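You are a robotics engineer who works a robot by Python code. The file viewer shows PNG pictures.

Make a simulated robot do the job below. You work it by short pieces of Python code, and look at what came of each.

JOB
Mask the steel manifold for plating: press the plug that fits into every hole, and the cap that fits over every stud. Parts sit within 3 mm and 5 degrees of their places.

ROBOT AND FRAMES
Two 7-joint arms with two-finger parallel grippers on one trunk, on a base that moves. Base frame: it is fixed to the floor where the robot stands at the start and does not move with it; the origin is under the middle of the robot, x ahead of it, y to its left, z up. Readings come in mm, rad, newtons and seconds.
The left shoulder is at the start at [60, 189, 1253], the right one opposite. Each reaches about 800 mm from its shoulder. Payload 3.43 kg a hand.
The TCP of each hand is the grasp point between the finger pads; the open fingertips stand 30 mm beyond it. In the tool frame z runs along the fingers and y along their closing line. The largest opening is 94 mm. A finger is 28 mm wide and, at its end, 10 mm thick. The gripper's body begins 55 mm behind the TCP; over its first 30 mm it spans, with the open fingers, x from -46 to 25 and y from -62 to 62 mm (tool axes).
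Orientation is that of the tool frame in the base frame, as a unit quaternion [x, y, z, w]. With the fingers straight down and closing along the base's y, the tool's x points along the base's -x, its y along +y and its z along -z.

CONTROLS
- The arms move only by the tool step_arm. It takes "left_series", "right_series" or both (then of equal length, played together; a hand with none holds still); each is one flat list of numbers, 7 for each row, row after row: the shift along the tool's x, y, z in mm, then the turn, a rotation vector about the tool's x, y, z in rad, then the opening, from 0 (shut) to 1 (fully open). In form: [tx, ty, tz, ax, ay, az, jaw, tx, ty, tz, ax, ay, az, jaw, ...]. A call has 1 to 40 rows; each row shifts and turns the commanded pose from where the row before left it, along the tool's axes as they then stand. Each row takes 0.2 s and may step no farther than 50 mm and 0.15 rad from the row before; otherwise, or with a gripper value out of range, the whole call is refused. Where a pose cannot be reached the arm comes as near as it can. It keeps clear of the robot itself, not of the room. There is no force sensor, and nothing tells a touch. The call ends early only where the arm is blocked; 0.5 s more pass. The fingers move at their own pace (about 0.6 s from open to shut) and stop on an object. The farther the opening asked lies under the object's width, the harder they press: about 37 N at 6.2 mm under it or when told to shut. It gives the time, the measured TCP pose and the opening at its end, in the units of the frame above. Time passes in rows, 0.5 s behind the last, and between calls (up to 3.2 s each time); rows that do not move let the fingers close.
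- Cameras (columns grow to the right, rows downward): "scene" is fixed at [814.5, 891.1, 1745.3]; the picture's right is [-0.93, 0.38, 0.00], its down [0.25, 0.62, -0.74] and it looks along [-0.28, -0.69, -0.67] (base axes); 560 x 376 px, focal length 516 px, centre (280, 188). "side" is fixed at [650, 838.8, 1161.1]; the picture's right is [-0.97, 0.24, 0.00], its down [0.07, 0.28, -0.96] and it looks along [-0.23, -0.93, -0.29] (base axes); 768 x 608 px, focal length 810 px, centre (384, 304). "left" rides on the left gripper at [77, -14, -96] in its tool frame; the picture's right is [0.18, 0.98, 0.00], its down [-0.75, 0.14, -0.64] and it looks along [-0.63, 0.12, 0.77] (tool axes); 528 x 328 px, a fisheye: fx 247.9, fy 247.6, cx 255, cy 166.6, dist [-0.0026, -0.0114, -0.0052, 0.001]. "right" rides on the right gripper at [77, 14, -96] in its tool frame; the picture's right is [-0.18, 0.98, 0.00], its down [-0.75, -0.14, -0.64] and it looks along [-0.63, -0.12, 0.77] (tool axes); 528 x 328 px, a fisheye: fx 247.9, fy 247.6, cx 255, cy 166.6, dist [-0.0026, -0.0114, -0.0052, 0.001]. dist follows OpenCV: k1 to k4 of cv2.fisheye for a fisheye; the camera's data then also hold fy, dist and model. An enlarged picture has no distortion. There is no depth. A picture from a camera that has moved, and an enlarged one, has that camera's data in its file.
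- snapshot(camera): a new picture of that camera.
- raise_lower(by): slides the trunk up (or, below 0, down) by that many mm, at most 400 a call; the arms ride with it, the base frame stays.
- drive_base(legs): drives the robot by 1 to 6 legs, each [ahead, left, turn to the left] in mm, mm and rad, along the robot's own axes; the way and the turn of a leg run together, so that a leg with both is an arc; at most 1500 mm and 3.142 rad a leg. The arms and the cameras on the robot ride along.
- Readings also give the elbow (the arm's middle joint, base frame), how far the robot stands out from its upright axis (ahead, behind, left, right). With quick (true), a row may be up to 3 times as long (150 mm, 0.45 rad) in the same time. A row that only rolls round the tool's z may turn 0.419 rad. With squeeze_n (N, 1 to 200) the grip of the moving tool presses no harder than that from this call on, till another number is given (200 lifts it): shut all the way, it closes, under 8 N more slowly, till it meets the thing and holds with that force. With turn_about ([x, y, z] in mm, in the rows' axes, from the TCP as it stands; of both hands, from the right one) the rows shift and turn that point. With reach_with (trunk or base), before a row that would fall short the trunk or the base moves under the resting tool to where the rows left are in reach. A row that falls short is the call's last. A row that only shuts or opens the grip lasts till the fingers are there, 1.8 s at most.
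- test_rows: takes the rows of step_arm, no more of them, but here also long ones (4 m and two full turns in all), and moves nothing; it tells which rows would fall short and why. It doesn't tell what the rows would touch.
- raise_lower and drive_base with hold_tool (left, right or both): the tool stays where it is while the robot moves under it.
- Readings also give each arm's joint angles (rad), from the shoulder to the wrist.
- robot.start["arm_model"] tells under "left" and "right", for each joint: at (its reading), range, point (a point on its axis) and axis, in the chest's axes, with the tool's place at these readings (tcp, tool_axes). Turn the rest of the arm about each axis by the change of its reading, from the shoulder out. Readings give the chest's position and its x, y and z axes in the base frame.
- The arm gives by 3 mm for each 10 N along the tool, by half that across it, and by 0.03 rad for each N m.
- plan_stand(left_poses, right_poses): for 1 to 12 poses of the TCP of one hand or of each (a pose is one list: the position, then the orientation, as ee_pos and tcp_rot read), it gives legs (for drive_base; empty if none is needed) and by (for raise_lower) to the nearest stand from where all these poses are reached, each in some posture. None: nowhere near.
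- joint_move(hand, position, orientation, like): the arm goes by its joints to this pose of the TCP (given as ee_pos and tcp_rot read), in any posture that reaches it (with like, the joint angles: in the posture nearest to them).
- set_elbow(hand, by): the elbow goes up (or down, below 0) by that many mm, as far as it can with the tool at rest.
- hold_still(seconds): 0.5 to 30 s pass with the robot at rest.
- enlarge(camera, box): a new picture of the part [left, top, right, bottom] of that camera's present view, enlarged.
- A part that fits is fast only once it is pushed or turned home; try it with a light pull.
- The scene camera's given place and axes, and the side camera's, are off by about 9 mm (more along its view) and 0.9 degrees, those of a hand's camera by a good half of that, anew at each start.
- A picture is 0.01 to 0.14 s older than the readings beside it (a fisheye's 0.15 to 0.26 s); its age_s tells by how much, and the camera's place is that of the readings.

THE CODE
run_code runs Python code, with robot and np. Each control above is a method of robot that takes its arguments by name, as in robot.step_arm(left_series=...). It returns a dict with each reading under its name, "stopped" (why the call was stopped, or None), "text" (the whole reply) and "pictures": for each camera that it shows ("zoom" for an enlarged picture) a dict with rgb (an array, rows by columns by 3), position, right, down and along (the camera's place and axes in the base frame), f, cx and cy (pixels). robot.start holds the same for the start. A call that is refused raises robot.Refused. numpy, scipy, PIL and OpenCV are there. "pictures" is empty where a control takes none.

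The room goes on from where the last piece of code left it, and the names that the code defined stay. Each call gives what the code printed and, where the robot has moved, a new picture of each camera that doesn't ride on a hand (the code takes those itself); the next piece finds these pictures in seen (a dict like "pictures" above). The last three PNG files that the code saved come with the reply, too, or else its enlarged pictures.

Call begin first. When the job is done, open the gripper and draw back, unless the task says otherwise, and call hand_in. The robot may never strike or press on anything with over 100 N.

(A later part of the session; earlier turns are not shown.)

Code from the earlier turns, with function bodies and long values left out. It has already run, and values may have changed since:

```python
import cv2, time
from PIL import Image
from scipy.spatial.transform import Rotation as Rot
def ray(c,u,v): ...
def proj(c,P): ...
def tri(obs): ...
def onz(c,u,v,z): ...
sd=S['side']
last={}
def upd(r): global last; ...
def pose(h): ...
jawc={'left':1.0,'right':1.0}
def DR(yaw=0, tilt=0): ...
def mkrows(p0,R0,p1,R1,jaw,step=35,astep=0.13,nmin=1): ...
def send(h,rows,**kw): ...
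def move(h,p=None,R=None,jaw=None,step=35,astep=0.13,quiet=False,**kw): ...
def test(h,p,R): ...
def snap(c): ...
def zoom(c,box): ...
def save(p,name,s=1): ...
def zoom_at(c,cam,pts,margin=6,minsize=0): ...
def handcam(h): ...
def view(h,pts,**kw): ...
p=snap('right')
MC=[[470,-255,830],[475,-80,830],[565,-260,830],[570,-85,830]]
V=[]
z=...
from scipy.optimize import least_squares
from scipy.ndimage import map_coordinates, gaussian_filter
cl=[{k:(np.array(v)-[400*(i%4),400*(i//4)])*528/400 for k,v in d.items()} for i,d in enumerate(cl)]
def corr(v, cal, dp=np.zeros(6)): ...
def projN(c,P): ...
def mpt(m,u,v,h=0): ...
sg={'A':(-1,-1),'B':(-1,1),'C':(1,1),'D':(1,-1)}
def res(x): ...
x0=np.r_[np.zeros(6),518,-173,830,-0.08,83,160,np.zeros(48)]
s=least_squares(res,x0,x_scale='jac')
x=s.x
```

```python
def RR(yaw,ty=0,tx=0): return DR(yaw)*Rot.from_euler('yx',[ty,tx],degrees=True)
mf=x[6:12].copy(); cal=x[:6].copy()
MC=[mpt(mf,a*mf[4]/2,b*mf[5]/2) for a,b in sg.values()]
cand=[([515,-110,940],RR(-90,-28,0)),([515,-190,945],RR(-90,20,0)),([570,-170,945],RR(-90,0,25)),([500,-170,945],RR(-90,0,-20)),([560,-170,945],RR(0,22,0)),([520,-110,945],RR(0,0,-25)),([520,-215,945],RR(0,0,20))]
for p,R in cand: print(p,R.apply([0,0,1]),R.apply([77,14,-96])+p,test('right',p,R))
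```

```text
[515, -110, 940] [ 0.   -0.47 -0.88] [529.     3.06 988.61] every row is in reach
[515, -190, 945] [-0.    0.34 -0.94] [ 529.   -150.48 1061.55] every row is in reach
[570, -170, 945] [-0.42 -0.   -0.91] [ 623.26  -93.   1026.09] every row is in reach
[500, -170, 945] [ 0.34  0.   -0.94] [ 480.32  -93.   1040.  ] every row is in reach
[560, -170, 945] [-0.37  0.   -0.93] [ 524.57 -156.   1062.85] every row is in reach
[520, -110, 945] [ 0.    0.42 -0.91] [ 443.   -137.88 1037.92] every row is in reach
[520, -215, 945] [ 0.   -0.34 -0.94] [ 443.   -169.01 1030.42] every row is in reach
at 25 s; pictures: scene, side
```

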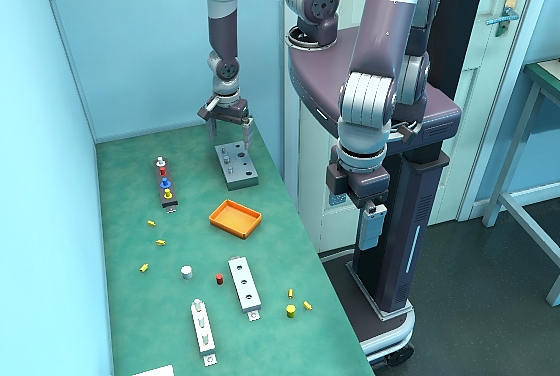

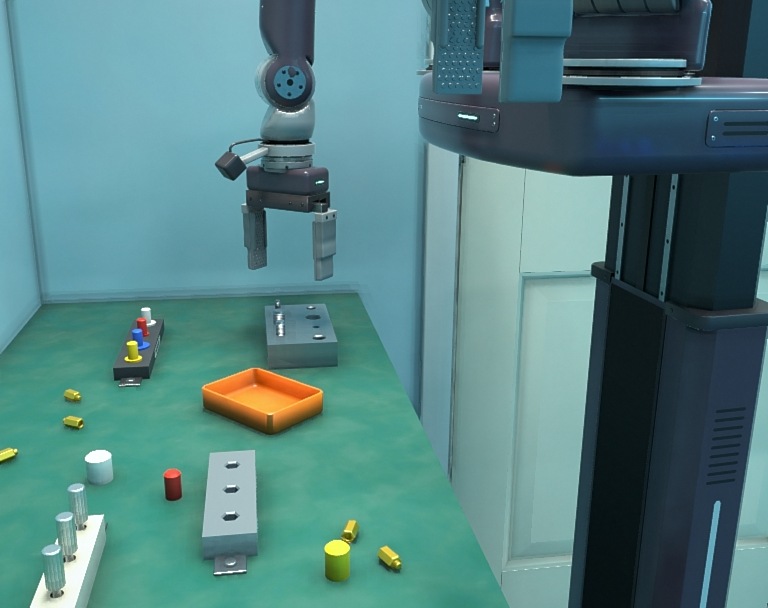

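```python
move('right',[520,-170,950],DR(-90))
for i in (0,2,3,4,5,6):
    p,R=cand[i]
    move('right',p,R,astep=0.14)
    upd(robot.hold_still(seconds=0.5))
    print(last['right_elbow'])
    V.append(view('right',MC,margin=12))
move('right',[520,-170,950],DR(0))
def edge_search(img,uv,n,rng,sig=0.8,pol=None):
    # strongest colour step along normals; returns offsets and strength
    t=np.arange(-rng,rng+0.01,0.25)
    tt=np.stack([-n[:,1],n[:,0]],-1)
    prof=0
    for s_ in(-1,0,1):
        X=uv[:,None,:]+t[None,:,None]*n[:,None,:]+s_*tt[:,None,:]-0.5
        prof=prof+np.stack([map_coordinates(img[...,k].astype(float),[X[...,1],X[...,0]],order=1,mode='nearest') for k in range(img.shape[2])],-1)/3
    g=gaussian_filter(prof,(0,sig*4,0),order=(0,1,0),mode='nearest')*4
    g=np.linalg.norm(g,axis=-1) if pol is None else pol*g.sum(-1)
    j=g.argmax(1); ok=(j>0)&(j<len(t)-1)&(uv>2).all(1)&(uv[:,0]<img.shape[1]-2)&(uv[:,1]<img.shape[0]-2)
    return t[j],g[np.arange(len(j)),j]*ok
def draw(c,curves,s=1,col=(255,0,0)):
    im=cv2.resize(c['rgb'],None,fx=s,fy=s,interpolation=cv2.INTER_CUBIC).copy()
    for P in curves:
        for u,v in projN(c,P)*s: 
            if abs(u)<5000 and abs(v)<5000: cv2.circle(im,(int(round((u-.5)*16)),int(round((v-.5)*16))),12,col,-1,cv2.LINE_AA,4)
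    return im
def outline(m,N=24):
    t=np.linspace(-.92,.92,N);o=np.ones(N);w,l=m[4]/2,m[5]/2
    return [mpt(m,t*w,-o*l),mpt(m,t*w,o*l),mpt(m,-o*w,t*l),mpt(m,o*w,t*l)]
save(np.vstack([np.hstack([draw(corr(v,cal),outline(mf)) for v in V[i:i+3]]) for i in (8,11)]),'m')
```

```text
right at [ 519.7 -170.1  949. ] err [-0.3 -0.1 -1. ] rot err [ 0.16 -0.16 -0.  ] w 93.9
right at [ 515.6 -108.7  941. ] err [0.6 1.3 1. ] rot err [-0.33  0.14 -0.12] w 93.9
[430.3, -82.6, 1371.6]
right at [ 568.2 -169.3  945.6] err [-1.8  0.7  0.6] rot err [-0.11 -0.33  0.27] w 93.9
[516.4, -177.1, 1368.5]
right at [ 502.2 -169.9  944.5] err [ 2.2  0.1 -0.5] rot err [ 0.38  0.12 -0.26] w 93.9
[394.6, -178.9, 1408.9]
right at [ 545.3 -171.1  943.4] err [-14.7  -1.1  -1.6] rot err [ -0.47  -7.76 -21.76] w 93.9
[560.8, -192.7, 1414.8]
right at [ 518.5 -108.9  946.8] err [-1.5  1.1  1.8] rot err [ 0.18 -0.02  0.11] w 93.9
[547.1, -200.4, 1403.8]
right at [ 520.5 -216.5  945.1] err [ 0.5 -1.5  0.1] rot err [-0.15  0.15  0.21] w 93.9
[421.2, -167.3, 1391.3]
right at [ 521.7 -169.2  949.3] err [ 1.7  0.8 -0.7] rot err [ 0.   -0.11 -0.23] w 93.9
at 44 s; pictures: scene, side, m.png
```

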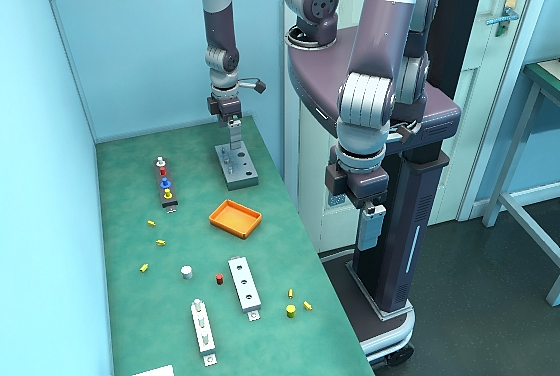

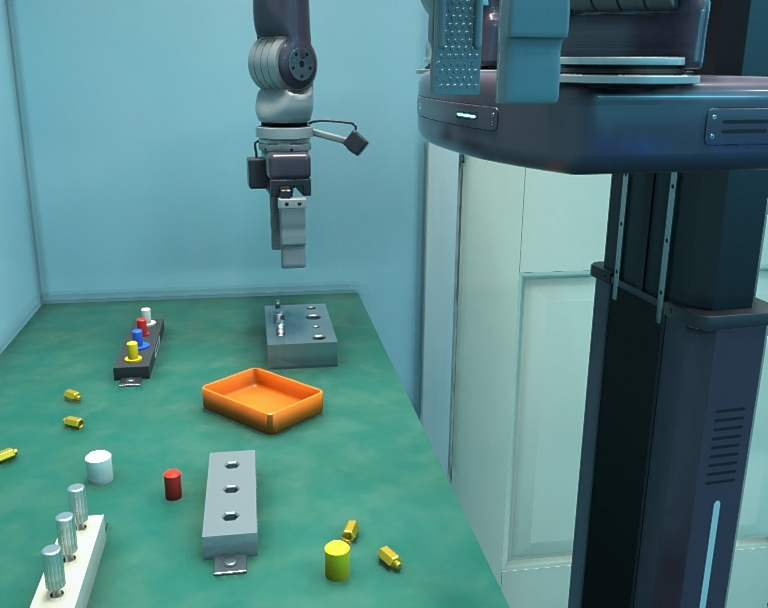

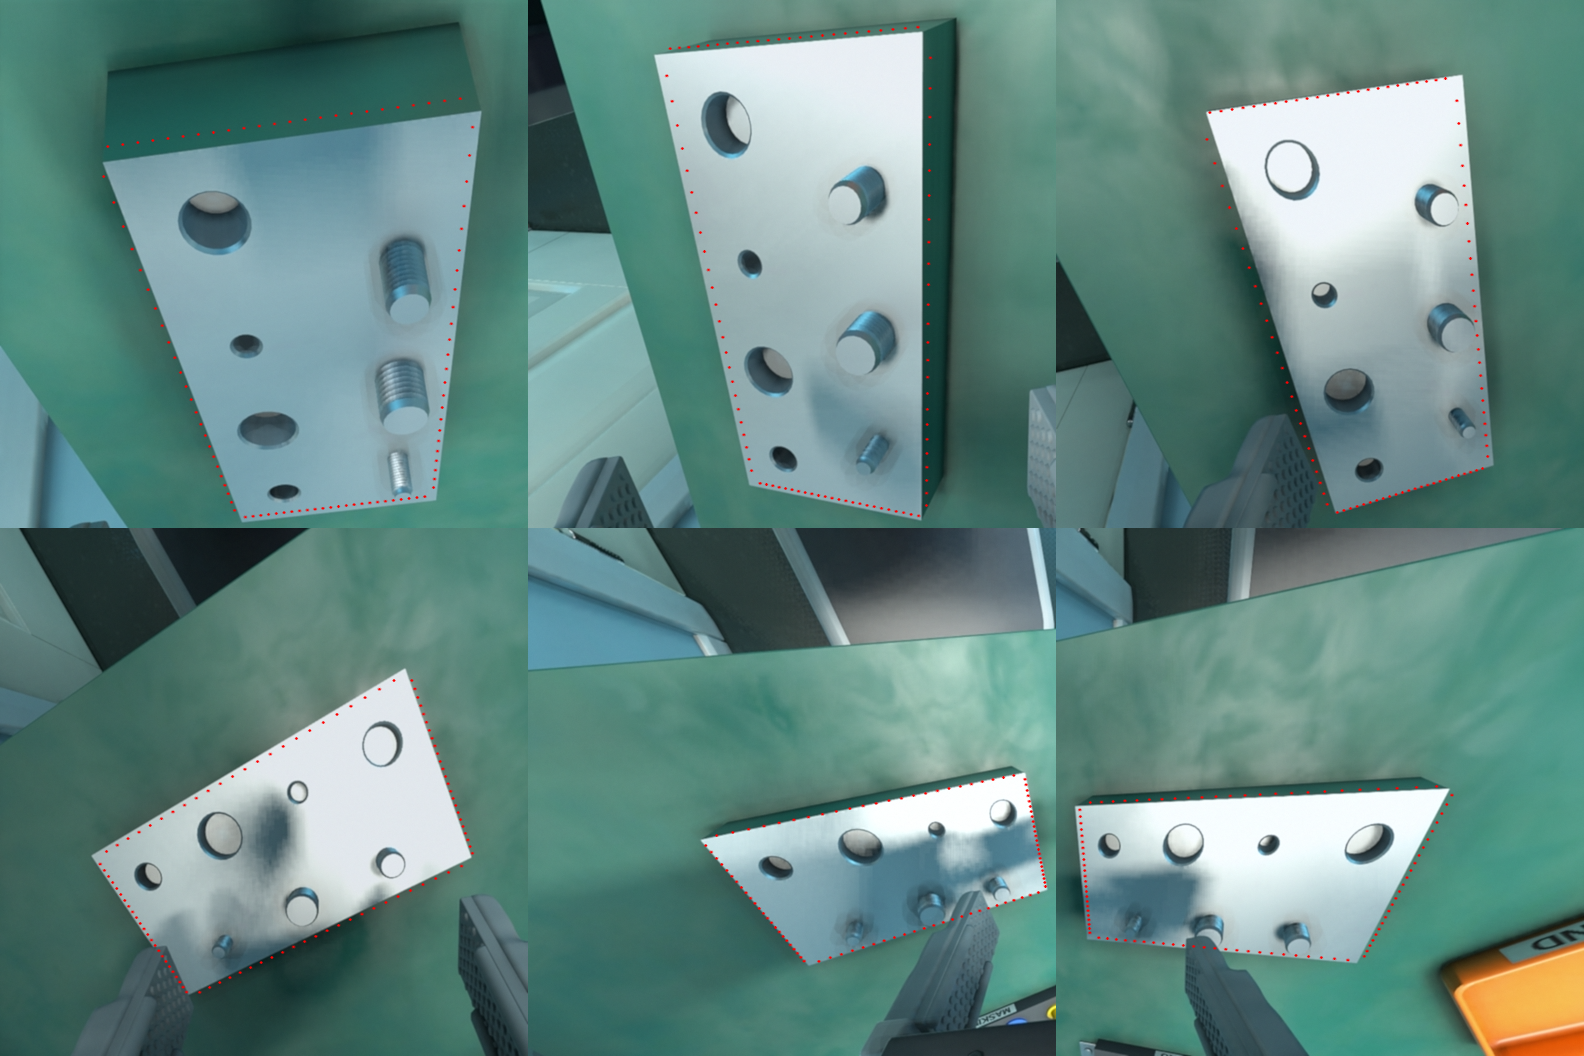

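```python
cl2=[{'B':(103,162),'C':(481,111),'D':(436,500),'A':(242,522)},{'B':(654,55),'C':(923,31),'D':(921,520),'A':(749,485)},{'B':(1206,112),'C':(1463,75),'D':(1493,465),'A':(1335,513)},
{'A':(92,856),'B':(405,668),'C':(472,857)},{'A':(700,839),'B':(1025,772),'C':(1047,890),'D':(808,965)},{'A':(1075,806),'B':(1450,788),'C':(1357,963),'D':(1087,939)}]
cl=cl[:8]+[{k:(np.array(v)-[528*(i%3),528*(i//3)])*1.0 for k,v in d.items()} for i,d in enumerate(cl2)]
x0=np.r_[x[:12],np.zeros(6*len(V))]
s=least_squares(res,x0,x_scale='jac'); x=s.x
print('cal',x[:3],np.degrees(x[3:6]),'m',x[6:12],np.degrees(x[9]),'cost',s.cost)
for it in range(2):
    E=[]
    for i,v in enumerate(V):
        c=corr(v,x[:6],x[12+6*i:18+6*i]); e=[]
        for P in outline(x[6:12]):
            uv=projN(c,P); d=uv[-1]-uv[0]; n=np.array([-d[1],d[0]])/np.linalg.norm(d); n=np.tile(n,(len(uv),1))
            t,g=edge_search(v['rgb'],uv,n,3.5)
            e.append((uv+t[:,None]*n,n,(g>8)*1.0))
        E.append([np.concatenate([a[k] for a in e]) for k in range(3)])
    def res2(x):
        cal=x[:6];m=x[6:12];out=[cal[:3]/6,cal[3:]/0.01];P=np.concatenate(outline(m))
        for i,v in enumerate(V):
            dp=x[12+6*i:18+6*i]; c=corr(v,cal,dp); out+=[dp[:3]/0.5,dp[3:]/0.0015]
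            q,n,w=E[i]; r=((projN(c,P)-q)*n).sum(1)/0.5
            out.append(w*np.sign(r)*np.sqrt(np.log1p(r**2)))
        return np.concatenate(out)
    s=least_squares(res2,x,x_scale='jac',max_nfev=25); x=s.x
    print('cal',x[:3],np.degrees(x[3:6]),'m',x[6:12],np.degrees(x[9]),'cost',s.cost)
print(np.c_[x[12:].reshape(-1,6)[:,:3],np.degrees(x[12:].reshape(-1,6)[:,3:])])
print(np.sqrt(np.diag(np.linalg.inv(s.jac.T@s.jac)))[:12])
cal=x[:6].copy(); mf=x[6:12].copy(); VC=[corr(v,cal,x[12+6*i:18+6*i]) for i,v in enumerate(V)]
```

```text
cal [10.25 -0.21 -4.04] [ 0.07  0.36 -0.26] m [ 509.58 -171.86  831.41   -0.08   83.7   163.33] -4.777011813562548 cost 36.262484435770396
cal [10.8  -0.42 -4.24] [-0.03  0.29 -0.21] m [ 509.58 -171.79  831.44   -0.08   84.06  163.91] -4.788168595782108 cost 77.22082735250056
cal [10.79 -0.45 -4.19] [-0.02  0.29 -0.23] m [ 509.59 -171.8   831.44   -0.08   84.05  163.88] -4.769854104333179 cost 63.76057000078135
[[-0.61 -0.45 -0.21 -0.03  0.05  0.01]
 [ 0.13 -0.35 -0.47  0.02  0.01  0.  ]
 [ 0.8  -0.13 -0.73 -0.01 -0.05  0.02]
 [ 0.17 -0.31  1.14  0.02  0.    0.07]
 [ 0.23 -0.16 -0.84 -0.   -0.04 -0.08]
 [ 0.23 -0.21  1.23 -0.04 -0.01  0.01]
 [ 0.69  0.14 -0.23  0.03 -0.03 -0.04]
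 [-0.54 -0.64  0.17 -0.08  0.02 -0.01]
 [-0.83 -0.06  0.3   0.05  0.03 -0.05]
 [-0.18  0.48 -0.35  0.03 -0.01 -0.02]
 [-0.59 -0.25 -0.09  0.01  0.03  0.03]
 [ 0.72  0.91  0.28  0.06 -0.05  0.08]
 [-0.1   0.62  0.32  0.04 -0.   -0.05]
 [-0.11  0.42 -0.54  0.02 -0.01 -0.02]]
[0.41 0.3  0.75 0.   0.   0.   0.17 0.16 0.67 0.   0.35 0.67]
at 44 s; pictures: none, as the robot has not moved
```

```python
def rect(c,m,h=0,ur=(-48,48),vr=(-88,88),s=6):
    u=np.arange(ur[0],ur[1],1/s)+.5/s; v=np.arange(vr[0],vr[1],1/s)+.5/s
    Vv,U=np.meshgrid(v,u); P=mpt(m,U,Vv,h).reshape(-1,3); uv=(projN(c,P)-0.5).reshape(*U.shape,2).astype(np.float32)
    return cv2.remap(c['rgb'],uv[...,0],uv[...,1],cv2.INTER_CUBIC)
I=np.mean([rect(c,mf) for c in VC],0).astype(np.uint8); save(I,'a')
save(np.vstack([np.mean([rect(c,mf,h,ur=(5,45)) for c in VC],0).astype(np.uint8) for h in (16,18,20,22)]),'b')
```

```text
at 44 s; pictures: a.png, b.png
```

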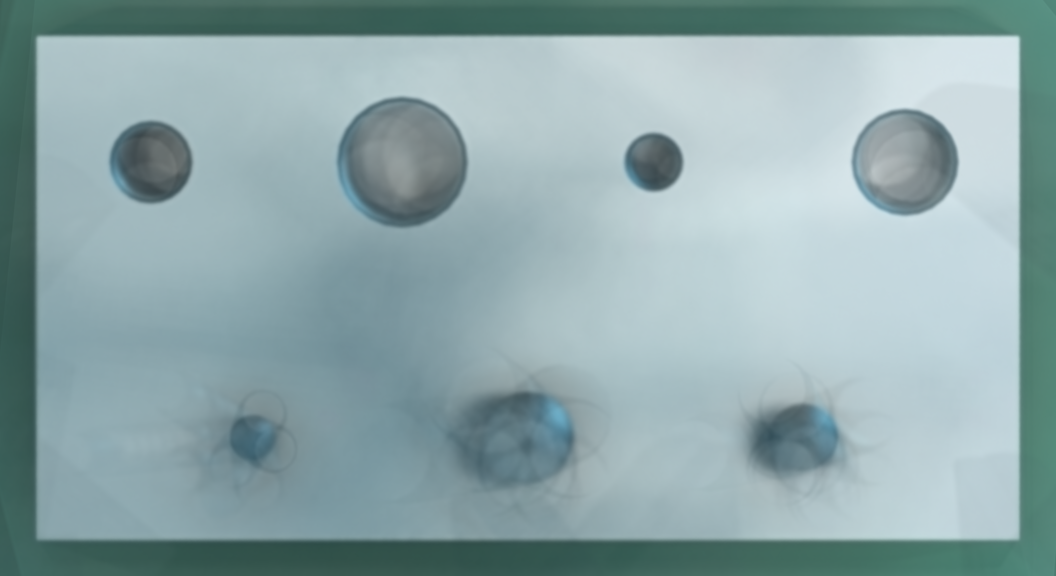

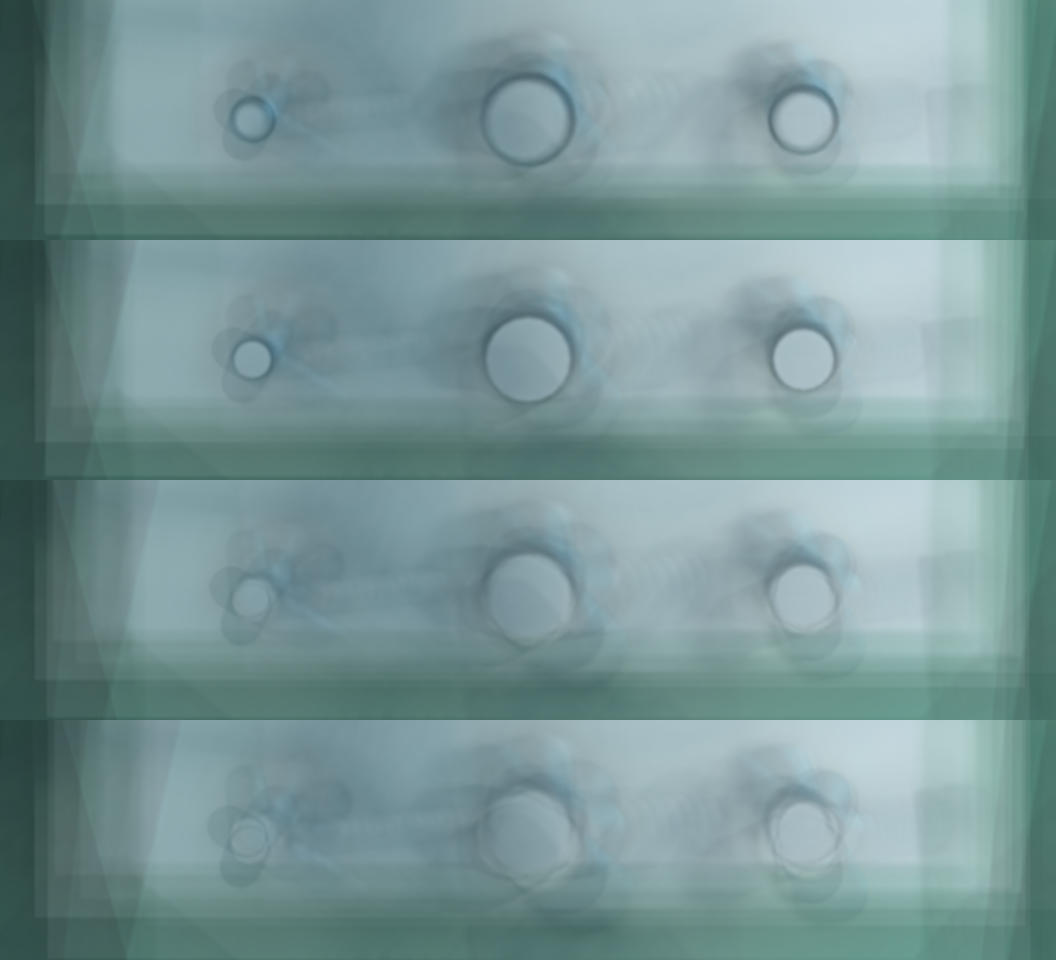

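```python
HOLE={12:mpt(mf,-21,-63),20:mpt(mf,-21,-21),8:mpt(mf,-21,21),16:mpt(mf,-21,63)}
STUD={8:mpt(mf,25,-46,18),16:mpt(mf,25,0,18),12:mpt(mf,25,46,18)}
print(HOLE,STUD)
def ccam(h='right'):
    c=handcam(h); c['tcp']=pose(h); return corr(c,cal)
def cview(pts,**kw):
    z=zoom_at('right',ccam(),pts,**kw); z['tcp']=pose('right'); return corr(z,cal)
def move(h,p=None,R=None,jaw=None,step=35,astep=0.13,quiet=False,**kw):
    p0,R0=pose(h)
    if p is None:p=p0
    if R is None:R=R0
    if jaw is not None: jawc[h]=jaw
    r=send(h,mkrows(p0,R0,p,R,jawc[h],step,astep),**kw)
    p2,R2=pose(h)
    if np.linalg.norm(p2-np.array(p))>5: print(r['text'])
    if not quiet: print(h,'at',p2,'err',p2-np.array(p),'rot err',np.degrees((R2*R.inv()).as_rotvec()),'w',last[h+'_gripper_width'])
    return r
RP=[[675,-275,800],[725,-275,845],[690,-80,800],[740,-80,845]]
VR=[]
for (x_,y_,z_,yaw) in [(660,-175,915,0),(710,-175,925,0),(700,-175,925,60),(700,-175,925,-60),(700,-175,930,-120)]:
    move('right',[x_,y_,z_],DR(yaw),astep=0.14)
    upd(robot.hold_still(seconds=0.5))
    VR.append(cview(RP,margin=5))
move('right',[700,-175,930],DR(0))
save(np.vstack([np.hstack([v['rgb'] for v in (VR+VR)[i:i+3]]) for i in (0,3)]),'m')
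```

```text
{12: array([ 483.42, -232.84,  831.44]), 20: array([ 486.92, -190.98,  831.44]), 8: array([ 490.41, -149.13,  831.44]), 16: array([ 493.9 , -107.28,  831.44])} {8: array([ 530.68, -219.72,  849.44]), 16: array([ 534.5 , -173.88,  849.44]), 12: array([ 538.33, -128.04,  849.44])}
right at [ 659.  -174.1  915.2] err [-1.   0.9  0.2] rot err [0.11 0.   0.34] w 93.9
right at [ 710.7 -175.6  925.5] err [ 0.7 -0.6  0.5] rot err [ 0.    0.11 -0.23] w 93.9
right at [ 699.2 -175.1  923.8] err [-0.8 -0.1 -1.2] rot err [-0.31  0.08  0.1 ] w 93.9
right at [ 699.9 -173.4  924.4] err [-0.1  1.6 -0.6] rot err [ 0.31  0.08 -0.  ] w 93.9
right at [ 700.5 -176.   932. ] err [ 0.5 -1.   2. ] rot err [ 0.02 -0.26 -0.16] w 93.9
right at [ 699.3 -174.1  929.8] err [-0.7  0.9 -0.2] rot err [-0.23 -0.11  0.34] w 93.9
at 61 s; pictures: scene, side, m.png
```

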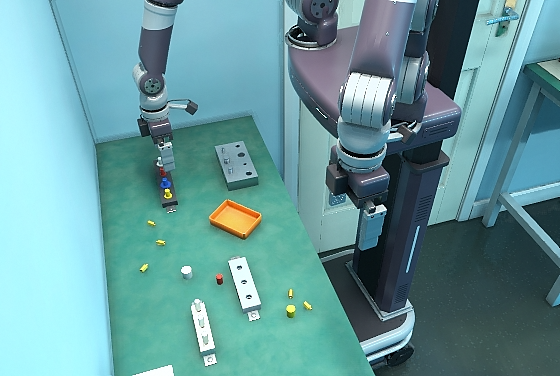

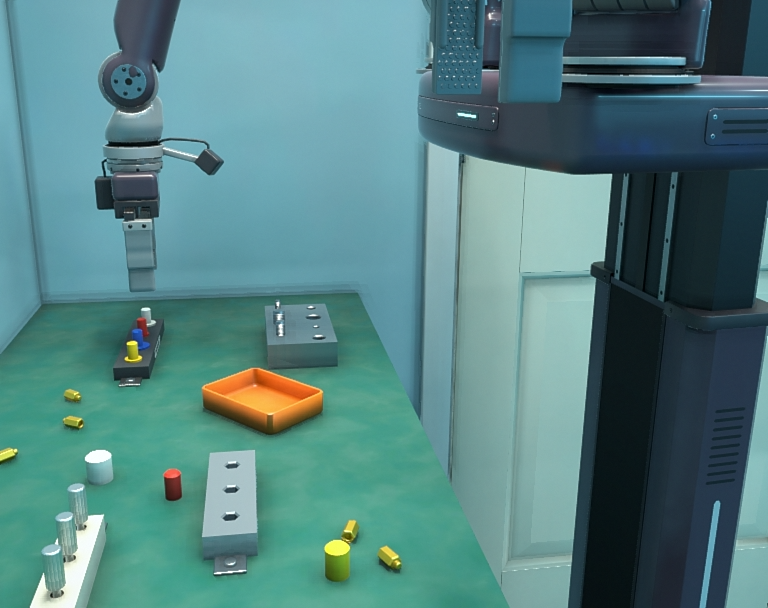

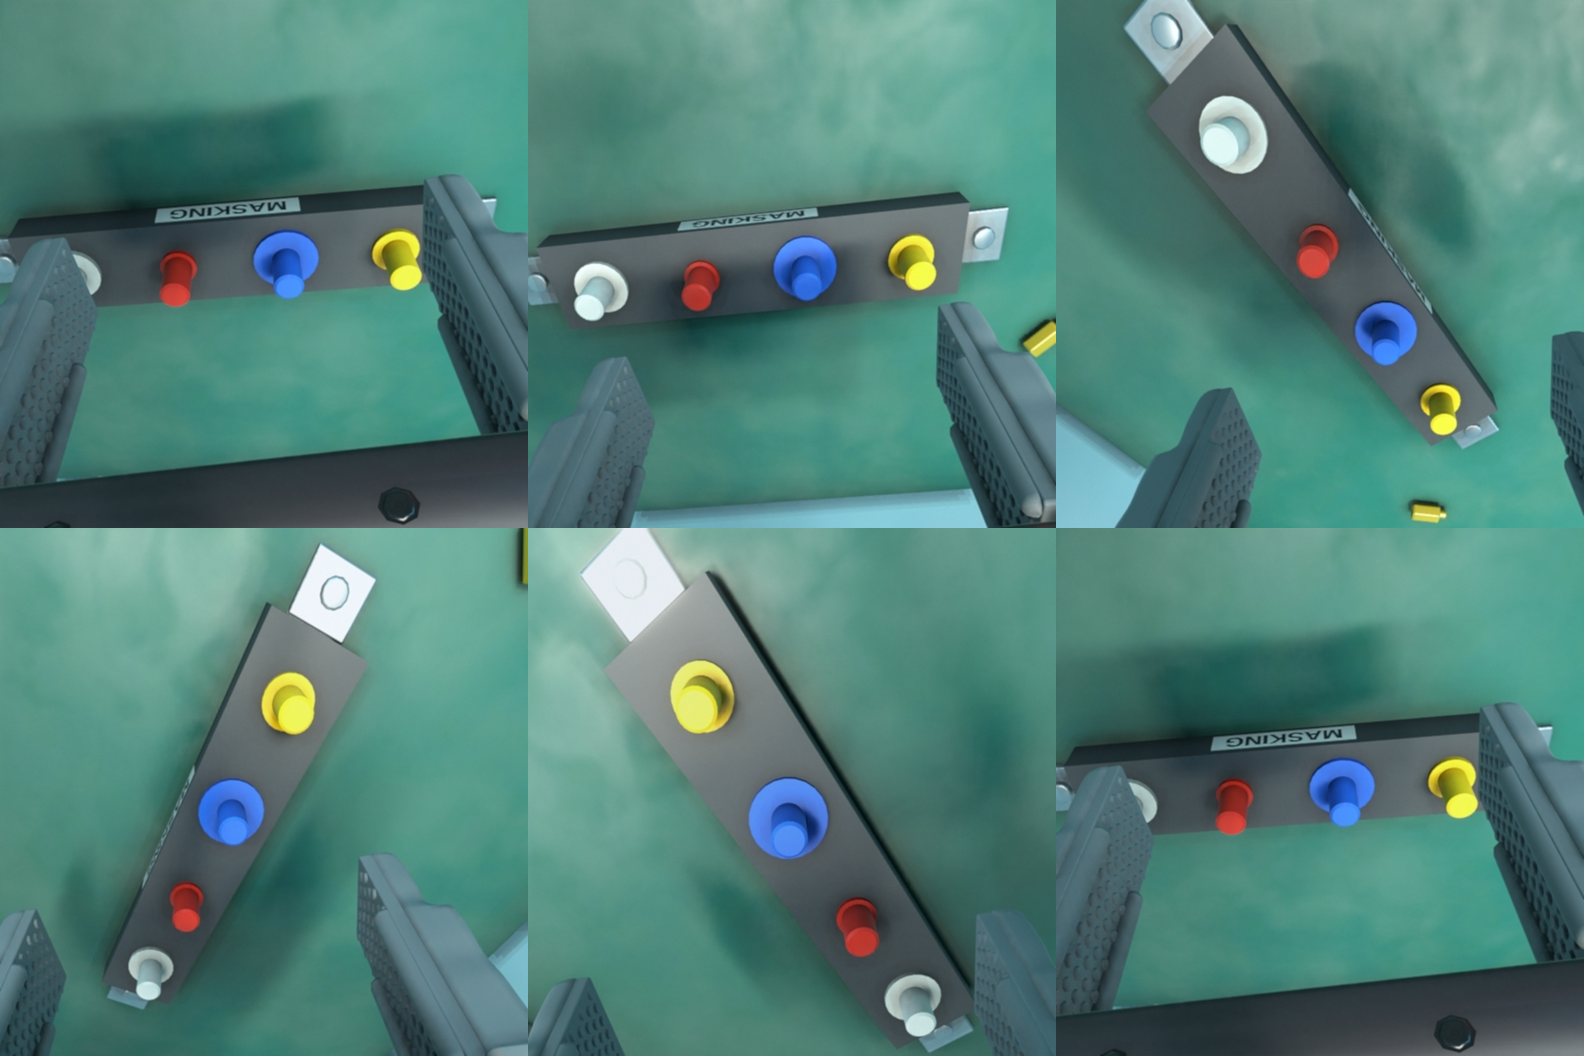

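```python
tops={'y':[(404,274),(920,275),(1443,420),(295,715),(697,710)],'b':[(289,284),(807,286),(1386,351),(233,830),(789,839)],'r':[(175,293),(697,295),(1313,261),(185,918),(862,940)],'w':[None,(589,305),(1218,146),(149,988),(920,1020)]}
fl={'y':[(398,257),(912,260),(1441,404),(289,702),(702,695)],'b':[(286,259),(805,267),(1386,332),(231,812),(789,818)],'w':[None,(601,289),(1233,135),(151,969),(913,999)]}
for nm,dd in(('top',tops),('fl',fl)):
  for k,l in dd.items():
    print(nm,k,*tri([(VR[i],uv[0]-528*(i%3),uv[1]-528*(i//3)) for i,uv in enumerate(l) if uv]))
mr=np.array([700,-175,0,0.])
save(np.vstack([np.mean([rect(c,mr,h,ur=(-28,22),vr=(-95,95)) for c in VR],0).astype(np.uint8) for h in (812,816,834,837)]),'b')
```

```text
top y [ 714.35 -120.34  834.62] [1.3, 2.0, 0.7, 0.6, 0.9]
top b [ 710.49 -165.6   835.71] [1.3, 1.8, 1.0, 1.0, 0.6]
top r [ 706.75 -211.24  835.3 ] [0.8, 1.2, 1.2, 1.3, 0.4]
top w [ 703.51 -256.74  835.11] [0.9, 1.5, 1.2, 1.0]
fl y [ 714.8  -119.7   820.15] [0.3, 1.8, 0.6, 1.6, 0.6]
fl b [ 710.79 -165.54  817.33] [0.9, 1.3, 1.1, 0.9, 0.4]
fl w [ 703.07 -256.53  819.84] [1.0, 0.6, 0.7, 0.7]
at 61 s; pictures: b.png
```

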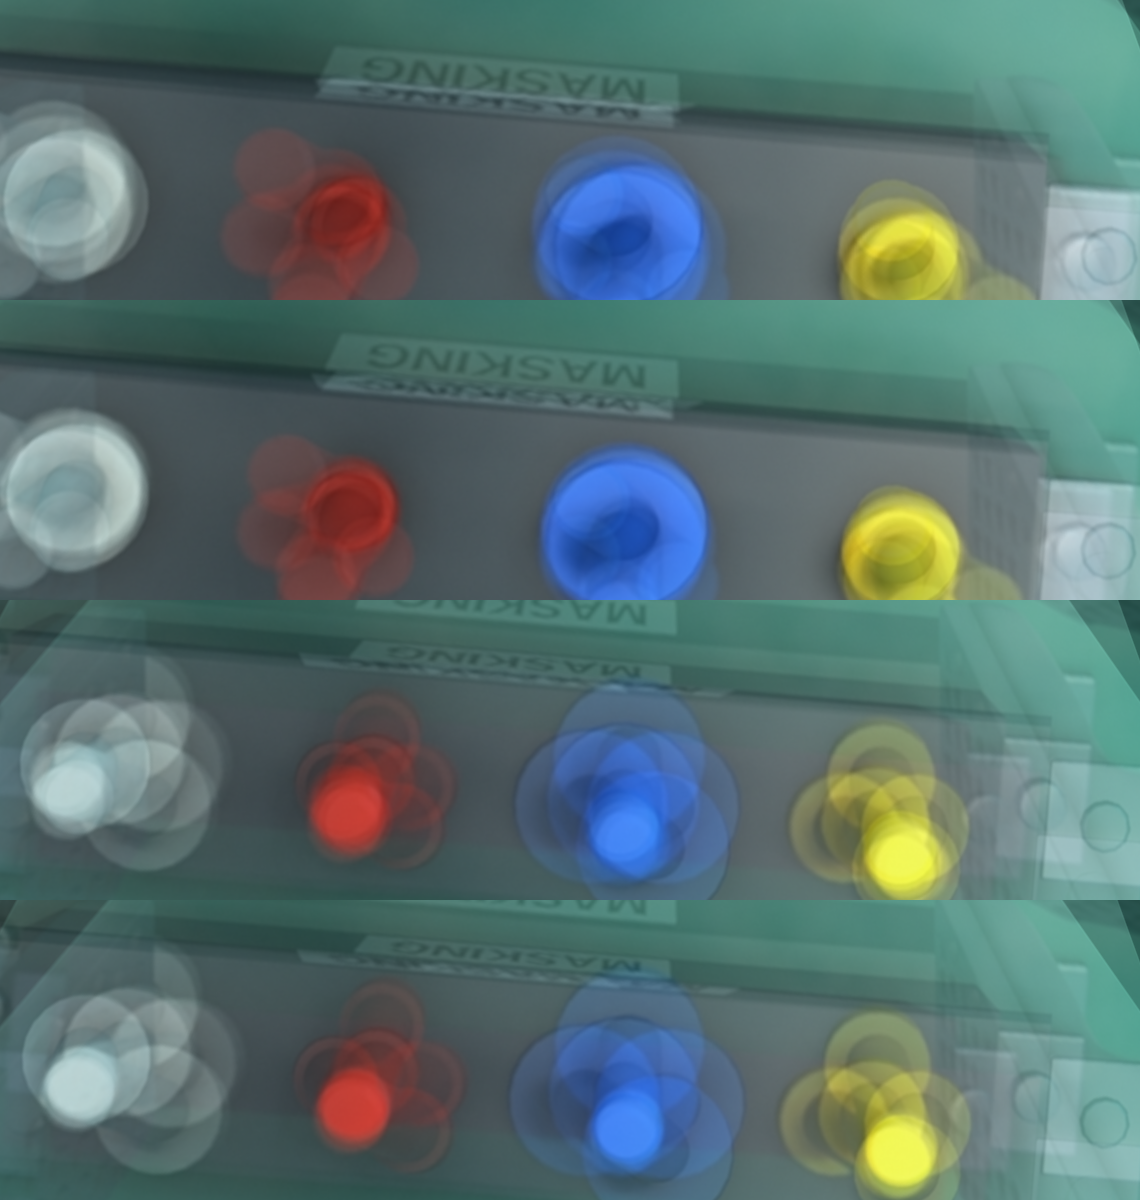

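```python
from scipy.spatial import ConvexHull
YAW=-4.8; RG=DR(YAW)
PLUG={12:np.array([714.6,-119.9]),20:np.array([710.7,-165.6]),8:np.array([706.9,-211.2]),16:np.array([703.1,-256.8])}
TH=np.linspace(0,2*np.pi,120,endpoint=False)
def circ(P,r,ax=(0,0,1),th=TH):
    ax=np.array(ax,float);ax/=np.linalg.norm(ax); a=np.cross([0,1,0],ax);a/=np.linalg.norm(a);b=np.cross(ax,a)
    return np.array(P)+r*(np.cos(th)[:,None]*a+np.sin(th)[:,None]*b)
def solid_pts(P,ax,sol):
    ax=np.array(ax,float);ax/=np.linalg.norm(ax)
    return np.concatenate([circ(np.array(P)+h*ax,r,ax) for h,r in sol])
def sil(c,P,ax,solids,ds=5):
    H=[]
    for sol in solids:
        uv=projN(c,solid_pts(P,ax,sol)); h=ConvexHull(uv); H.append((uv[h.vertices],h.equations))
    out=[]
    for i,(poly,eq) in enumerate(H):
        pl=np.vstack([poly,poly[:1]]); d=np.diff(pl,axis=0); L=np.linalg.norm(d,axis=1); cs=np.r_[0,np.cumsum(L)]
        s_=np.arange(0,cs[-1],ds); j=np.searchsorted(cs,s_,side='right')-1
        q=pl[j]+d[j]*((s_-cs[j])/L[j])[:,None]; n=np.stack([d[j,1],-d[j,0]],-1)/L[j][:,None]
        keep=np.ones(len(q),bool)
        for k,(_,e2) in enumerate(H):
            if k!=i: keep&=((q@e2[:,:2].T+e2[:,2]).max(1)>2)
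        out.append((q[keep],n[keep]))
    return out
def draw_sil(c,P,ax,solids,im=None,col=(255,0,255),s=1):
    if im is None: im=cv2.resize(c['rgb'],None,fx=s,fy=s,interpolation=cv2.INTER_CUBIC).copy()
    for q,n in sil(c,P,ax,solids,ds=7/s):
        for u,v in q*s: cv2.circle(im,(int(round((u-.5)*16)),int(round((v-.5)*16))),14,col,-1,cv2.LINE_AA,4)
    return im
def colmap(rgb,k):
    r,g,b=[rgb[...,i].astype(float) for i in range(3)]
    m={'y':(np.minimum(r,g)-b)/(r+g+b+30)*4,'r':(r-np.maximum(g,b))/(r+g+b+30)*3,'b':(b-np.maximum(r,g))/(r+g+b+30)*4,'w':np.minimum(np.minimum(r,g),b)/160}[k]
    return (np.clip(m,-0.1,1.2)*100)[...,None]
def fit_sil(cams,fn,x0,sig,k=None,rngs=(12,6,3),thr=3,mask=None):
    # fn(x)->P,ax,solids
    x=np.array(x0,float)
    for rng in rngs:
        O=[]
        for ci,c in enumerate(cams):
            img=c['rgb'] if k is None else colmap(c['rgb'],k)
            for si,(q,n) in enumerate(sil(c,*fn(x))):
                if len(q)==0: continue
                t,g=edge_search(img,q,n,rng,sig=1.0,pol=None if k is None else -1); ok=g>thr
                if mask is not None: ok&=mask(ci,si,q,n)
                if ok.any(): O.append((ci,si,(q+t[:,None]*n)[ok],n[ok]))
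        def rs(x):
            P,ax,so=fn(x); out=[(x-x0)/sig]
            for ci,si,q,n in O:
                uv=projN(cams[ci],solid_pts(P,ax,so[si])); r=((n@uv.T).max(1)-(n*q).sum(1))/max(0.7,rng/4)
                out.append(np.sign(r)*np.sqrt(np.log1p(r*r)))
            return np.concatenate(out)
        s=least_squares(rs,x,x_scale='jac',diff_step=None,max_nfev=40); x=s.x
    return x,s.cost/max(1,len(s.fun)),len(s.fun)
def plug_solids(d,hs=18,hf=3,body=None):
    so=[[(hf,6),(hf+hs-1,6),(hf+hs,5)],[(0,d/2+4),(hf,d/2+4)]]
    if body: so.append(body)
    return so
move('right',[*PLUG[12],885],RG,jaw=0.45)
upd(robot.hold_still(seconds=0.5))
c=cview([[*PLUG[12],815],[*PLUG[12],840]],minsize=90)
fn=lambda x:(x[:3],(0,0,1),[[(x[5],x[6]),(x[3]-1,x[6]),(x[3],x[6]-1)],[(0,x[4]),(x[5],x[4])]])
xx,co,n=fit_sil([c],fn,[*PLUG[12],816,21,10,3,6],np.array([2,2,.5,2,1,1,.5]),'y',rngs=(20,10,4)); print(xx,co,n)
save(draw_sil(c,*fn(xx),s=1.5),'a')
zs=zoom('side',[85,290,205,390]); save(zs,'b')
```

```text
right at [ 714.8 -121.4  885.3] err [ 0.2 -1.5  0.3] rot err [ 0.34 -0.01 -0.13] w 42.2
[ 714.11 -120.22  815.99   21.44    9.75    2.32    6.05] 0.07380766686614182 113
at 62 s; pictures: scene, side, a.png, b.png
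```

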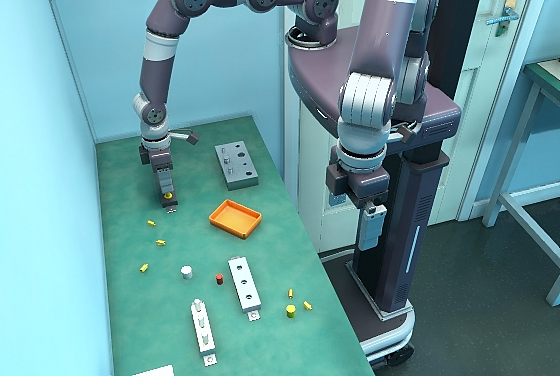

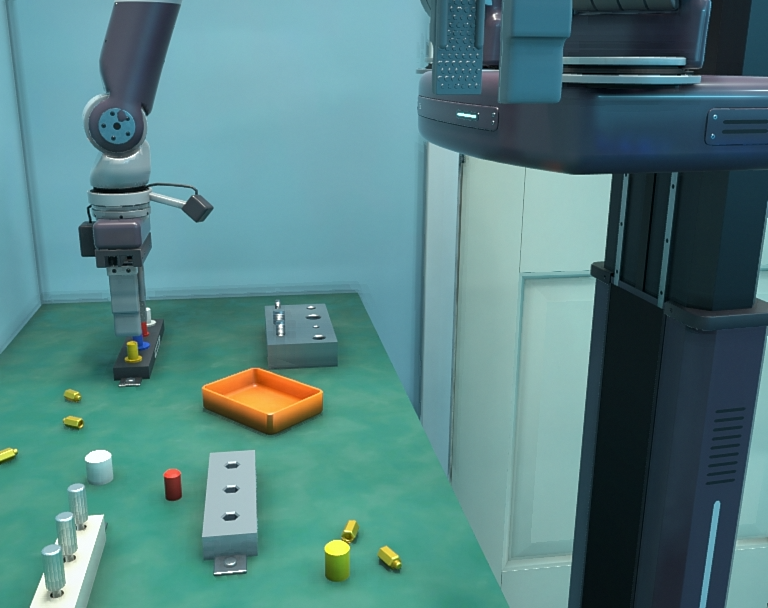

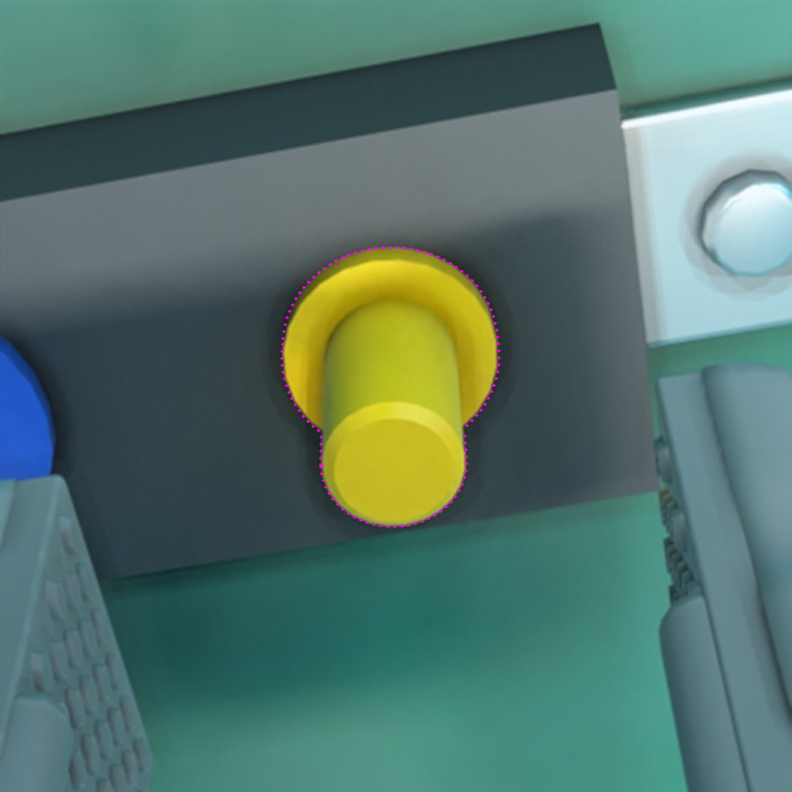

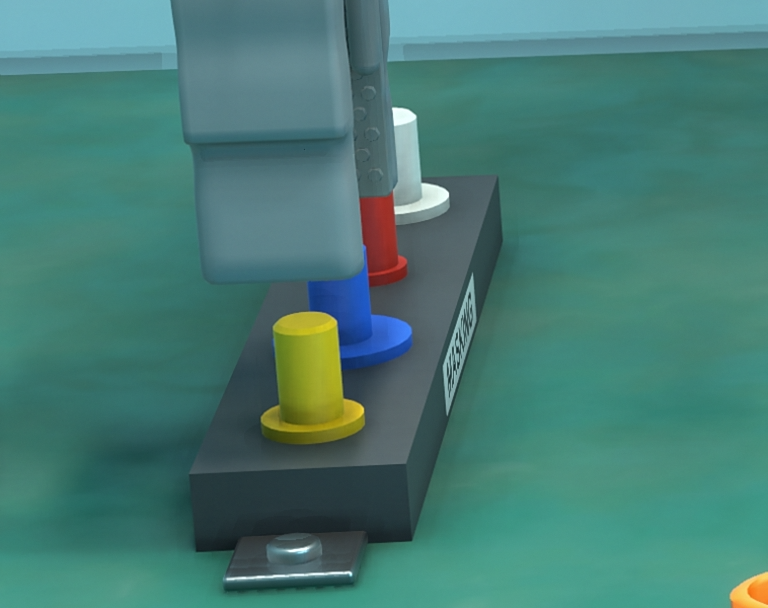

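```python
zm=zoom('side',[240,280,360,380])
w,l=mf[4]/2,mf[5]/2
obs=[(zm,mpt(mf,w,-l),(170,157)),(zm,mpt(mf,-w,-l),(537,144)),(zm,mpt(mf,-w,l),(612,377)),(zm,mpt(mf,w,l),(188,395)),
(zm,HOLE[12],(451,170)),(zm,HOLE[20],(466,225)),(zm,HOLE[8],(482,285)),(zm,HOLE[16],(499,349)),(zm,STUD[8],(247,122)),(zm,STUD[16],(255,183)),(zm,STUD[12],(265,249)),
(zs,np.array([714.3,-120,837.3]),(305,320)),(zs,np.array([714.3,-120,818.4]),(312.5,415))]
def fcorr(c,d):
    c=dict(c); Q=Rot.from_rotvec(d[3:]); c['position']=c['position']+d[:3]
    for k in('right','down','along'): c[k]=Q.apply(c[k])
    return c
def rs(d): return np.concatenate([d[:3]/9,d[3:]/0.016]+[(projN(fcorr(c,d),P)[0]-uv)/(1 if c is zm else 2.5) for c,P,uv in obs])
s=least_squares(rs,np.zeros(6),x_scale='jac'); dside=s.x; print(dside[:3],np.degrees(dside[3:]),s.fun)
def side(pts,**kw):
    return fcorr(zoom_at('side',fcorr(sd,dside),pts,**kw),dside)
zmc=fcorr(zm,dside)
def ony(c,u,v,y):
    o,d=ray(c,u,v); return o+d*(y-o[1])/d[1]
print('table z',ony(zmc,613,526,mpt(mf,-w,l)[1]),ony(zmc,191,546,mpt(mf,w,l)[1]))
print('finger tip',ony(fcorr(zs,dside),283,281,-121+21+8))
p0,R0=pose('right')
move('right',[714.2,-120.2,858],RG,step=15)
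upd(robot.hold_still(seconds=0.5))
c=cview([[*PLUG[12],815],[*PLUG[12],840]],minsize=110)
xx,co,n=fit_sil([c],fn,xx,np.array([2,2,.5,2,1,1,.5]),'y',rngs=(20,10,4)); print(xx,co,n)
save(draw_sil(c,*fn(xx),s=1.5),'a')
zs2=side([[*PLUG[12],830]],minsize=100); save(zs2,'b')
```

```text
[ -2.18 -11.97  -3.86] [ 0.14  0.46 -0.19] [-0.24 -1.33 -0.43  0.15  0.51 -0.21 -1.09 -0.05 -0.46 -1.09  0.47 -1.24 -0.88  0.2   0.65  0.13  0.28  0.6   0.03  0.32  0.03  0.8   0.58  0.49
  0.6   0.13 -0.69  0.05  0.51  0.26  0.63 -1.14]
table z [474.69 -86.66 799.49] [558.55 -93.64 799.77]
finger tip [715.87 -92.   854.95]
right at [ 715.  -119.7  857.4] err [ 0.8  0.5 -0.6] rot err [-0.44  0.48 -0.24] w 42.2
[ 714.47 -120.27  816.     21.48    9.71    2.54    5.94] 0.09645605054542183 107
at 64 s; pictures: scene, side, a.png, b.png
```

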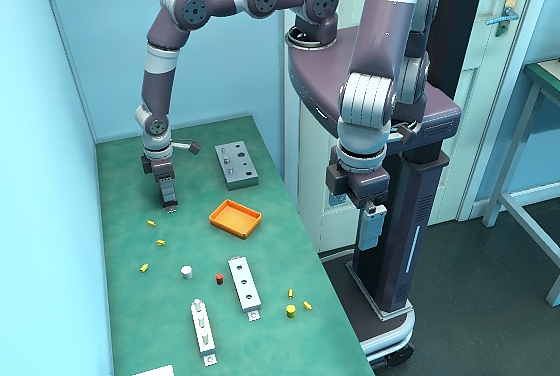

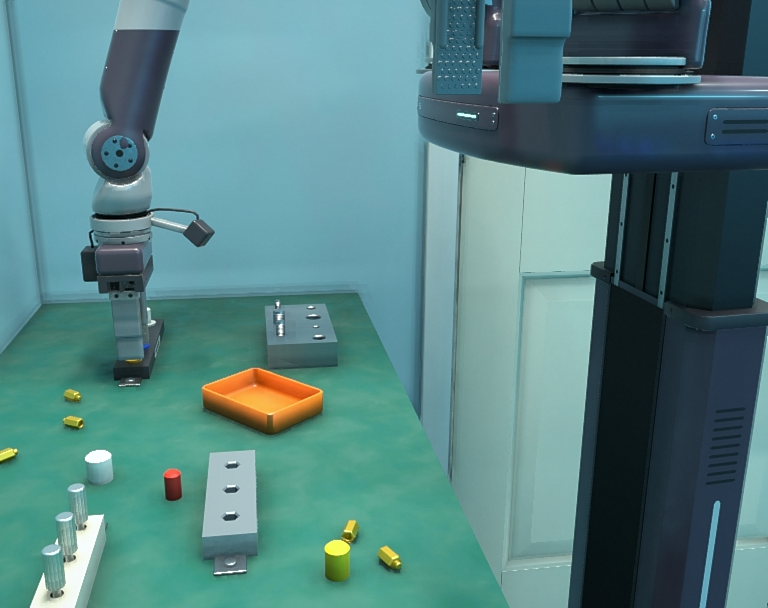

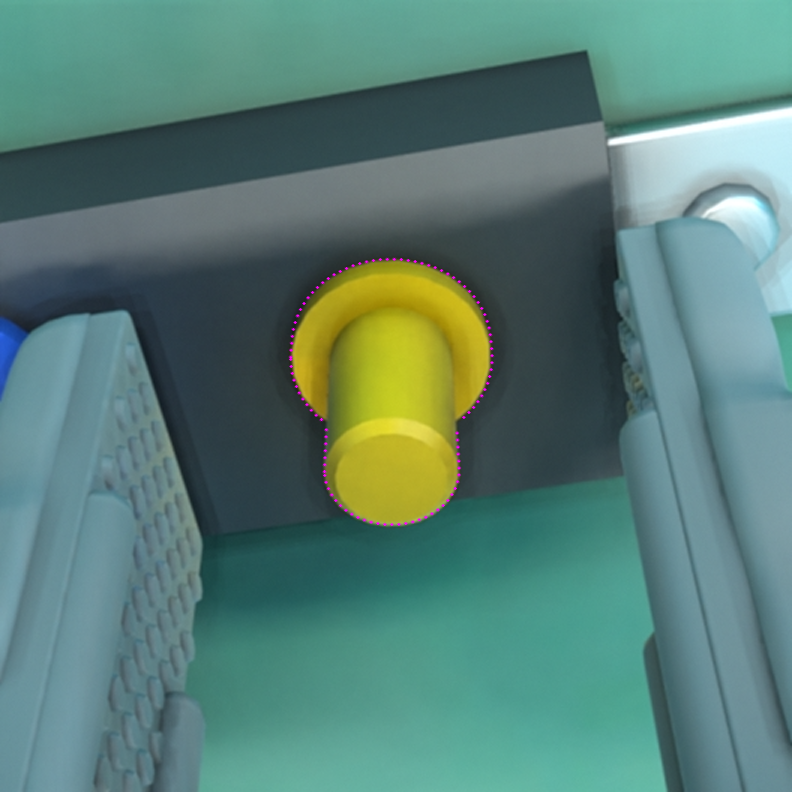

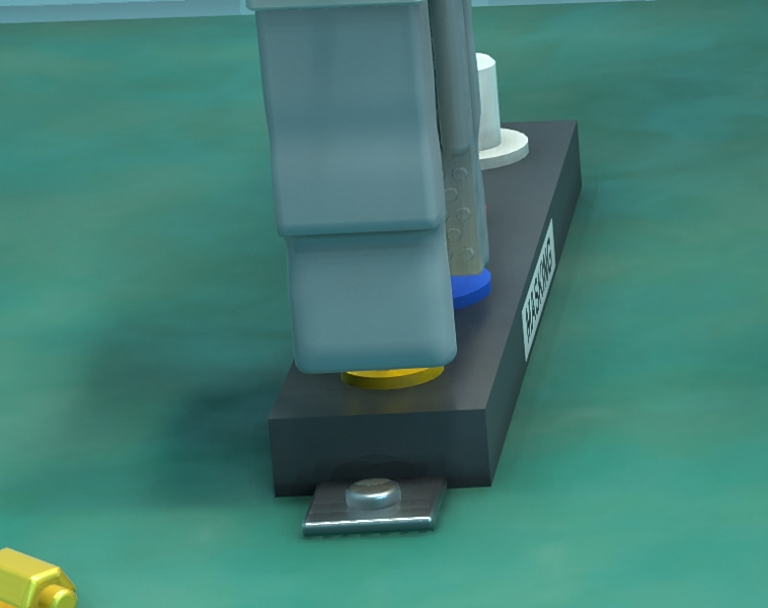

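```python
est={'p':pose('right')[0],'R':Rot.from_rotvec(0.5*(pose('right')[1]*RG.inv()).as_rotvec())*RG}
def go(p=None,R=None,jaw=None,step=35,astep=0.13,gain=0.35,extra=0,quiet=False,**kw):
    # filtered pose estimate: the rows are laid from it, and readings correct it only in part
    p=est['p'] if p is None else np.array(p,float); R=est['R'] if R is None else R
    if jaw is not None: jawc['right']=jaw
    rows=mkrows(est['p'],est['R'],p,R,jawc['right'],step,astep)+[[0,0,0,0,0,0,jawc['right']]]*extra
    r=send('right',rows,**kw); p2,R2=pose('right'); e=p2-p; er=(R2*R.inv()).as_rotvec()
    g=gain
    if (np.linalg.norm(e)>4 and gain>0) or r.get('stopped'): print(r['text']); g=1
    est['p']=p+g*e; est['R']=Rot.from_rotvec(g*er)*R
    if not quiet: print('at',p2,'err',e,'rot',np.degrees(er),'w',last['right_gripper_width'],'chest z',last['chest position'][2])
    return r
go([714.4,-120.3,851.3],RG,step=5)
go(jaw=0.2)
go(jaw=0.0,extra=2)
c=cview([[*PLUG[12],815],[*PLUG[12],840]],minsize=110); save(c,'a',1.5)
go(est['p']+[0,0,8],step=3)
go(est['p']+[0,0,42],step=10)
p,R=pose('right')
c=cview([p+[0,0,-15],p+[0,0,-50]],minsize=110); save(c,'b',1.5)
zs2=side([p+[0,0,-45]],minsize=100); save(zs2,'c')
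```

```text
at [ 712.1 -118.9  851. ] err [-2.3  1.4 -0.3] rot [-0.22  0.24 -0.13] w 42.2 chest z 1252.7
at [ 711.6 -119.   851.2] err [-2.    0.81  0.01] rot [ 0.31  0.02 -0.08] w 19.0 chest z 1252.7
at [ 712.1 -119.2  851.4] err [-0.8   0.33  0.2 ] rot [ 0.2   0.01 -0.05] w 10.6 chest z 1252.7
at [ 713.3 -119.8  859. ] err [ 0.68 -0.39 -0.27] rot [ 0.13  0.01 -0.04] w 10.6 chest z 1252.7
at [ 712.2 -119.6  901.8] err [-0.66 -0.05  0.63] rot [ 0.09  0.01 -0.02] w 10.6 chest z 1252.6
at 69 s; pictures: scene, side, a.png, b.png, c.png
```

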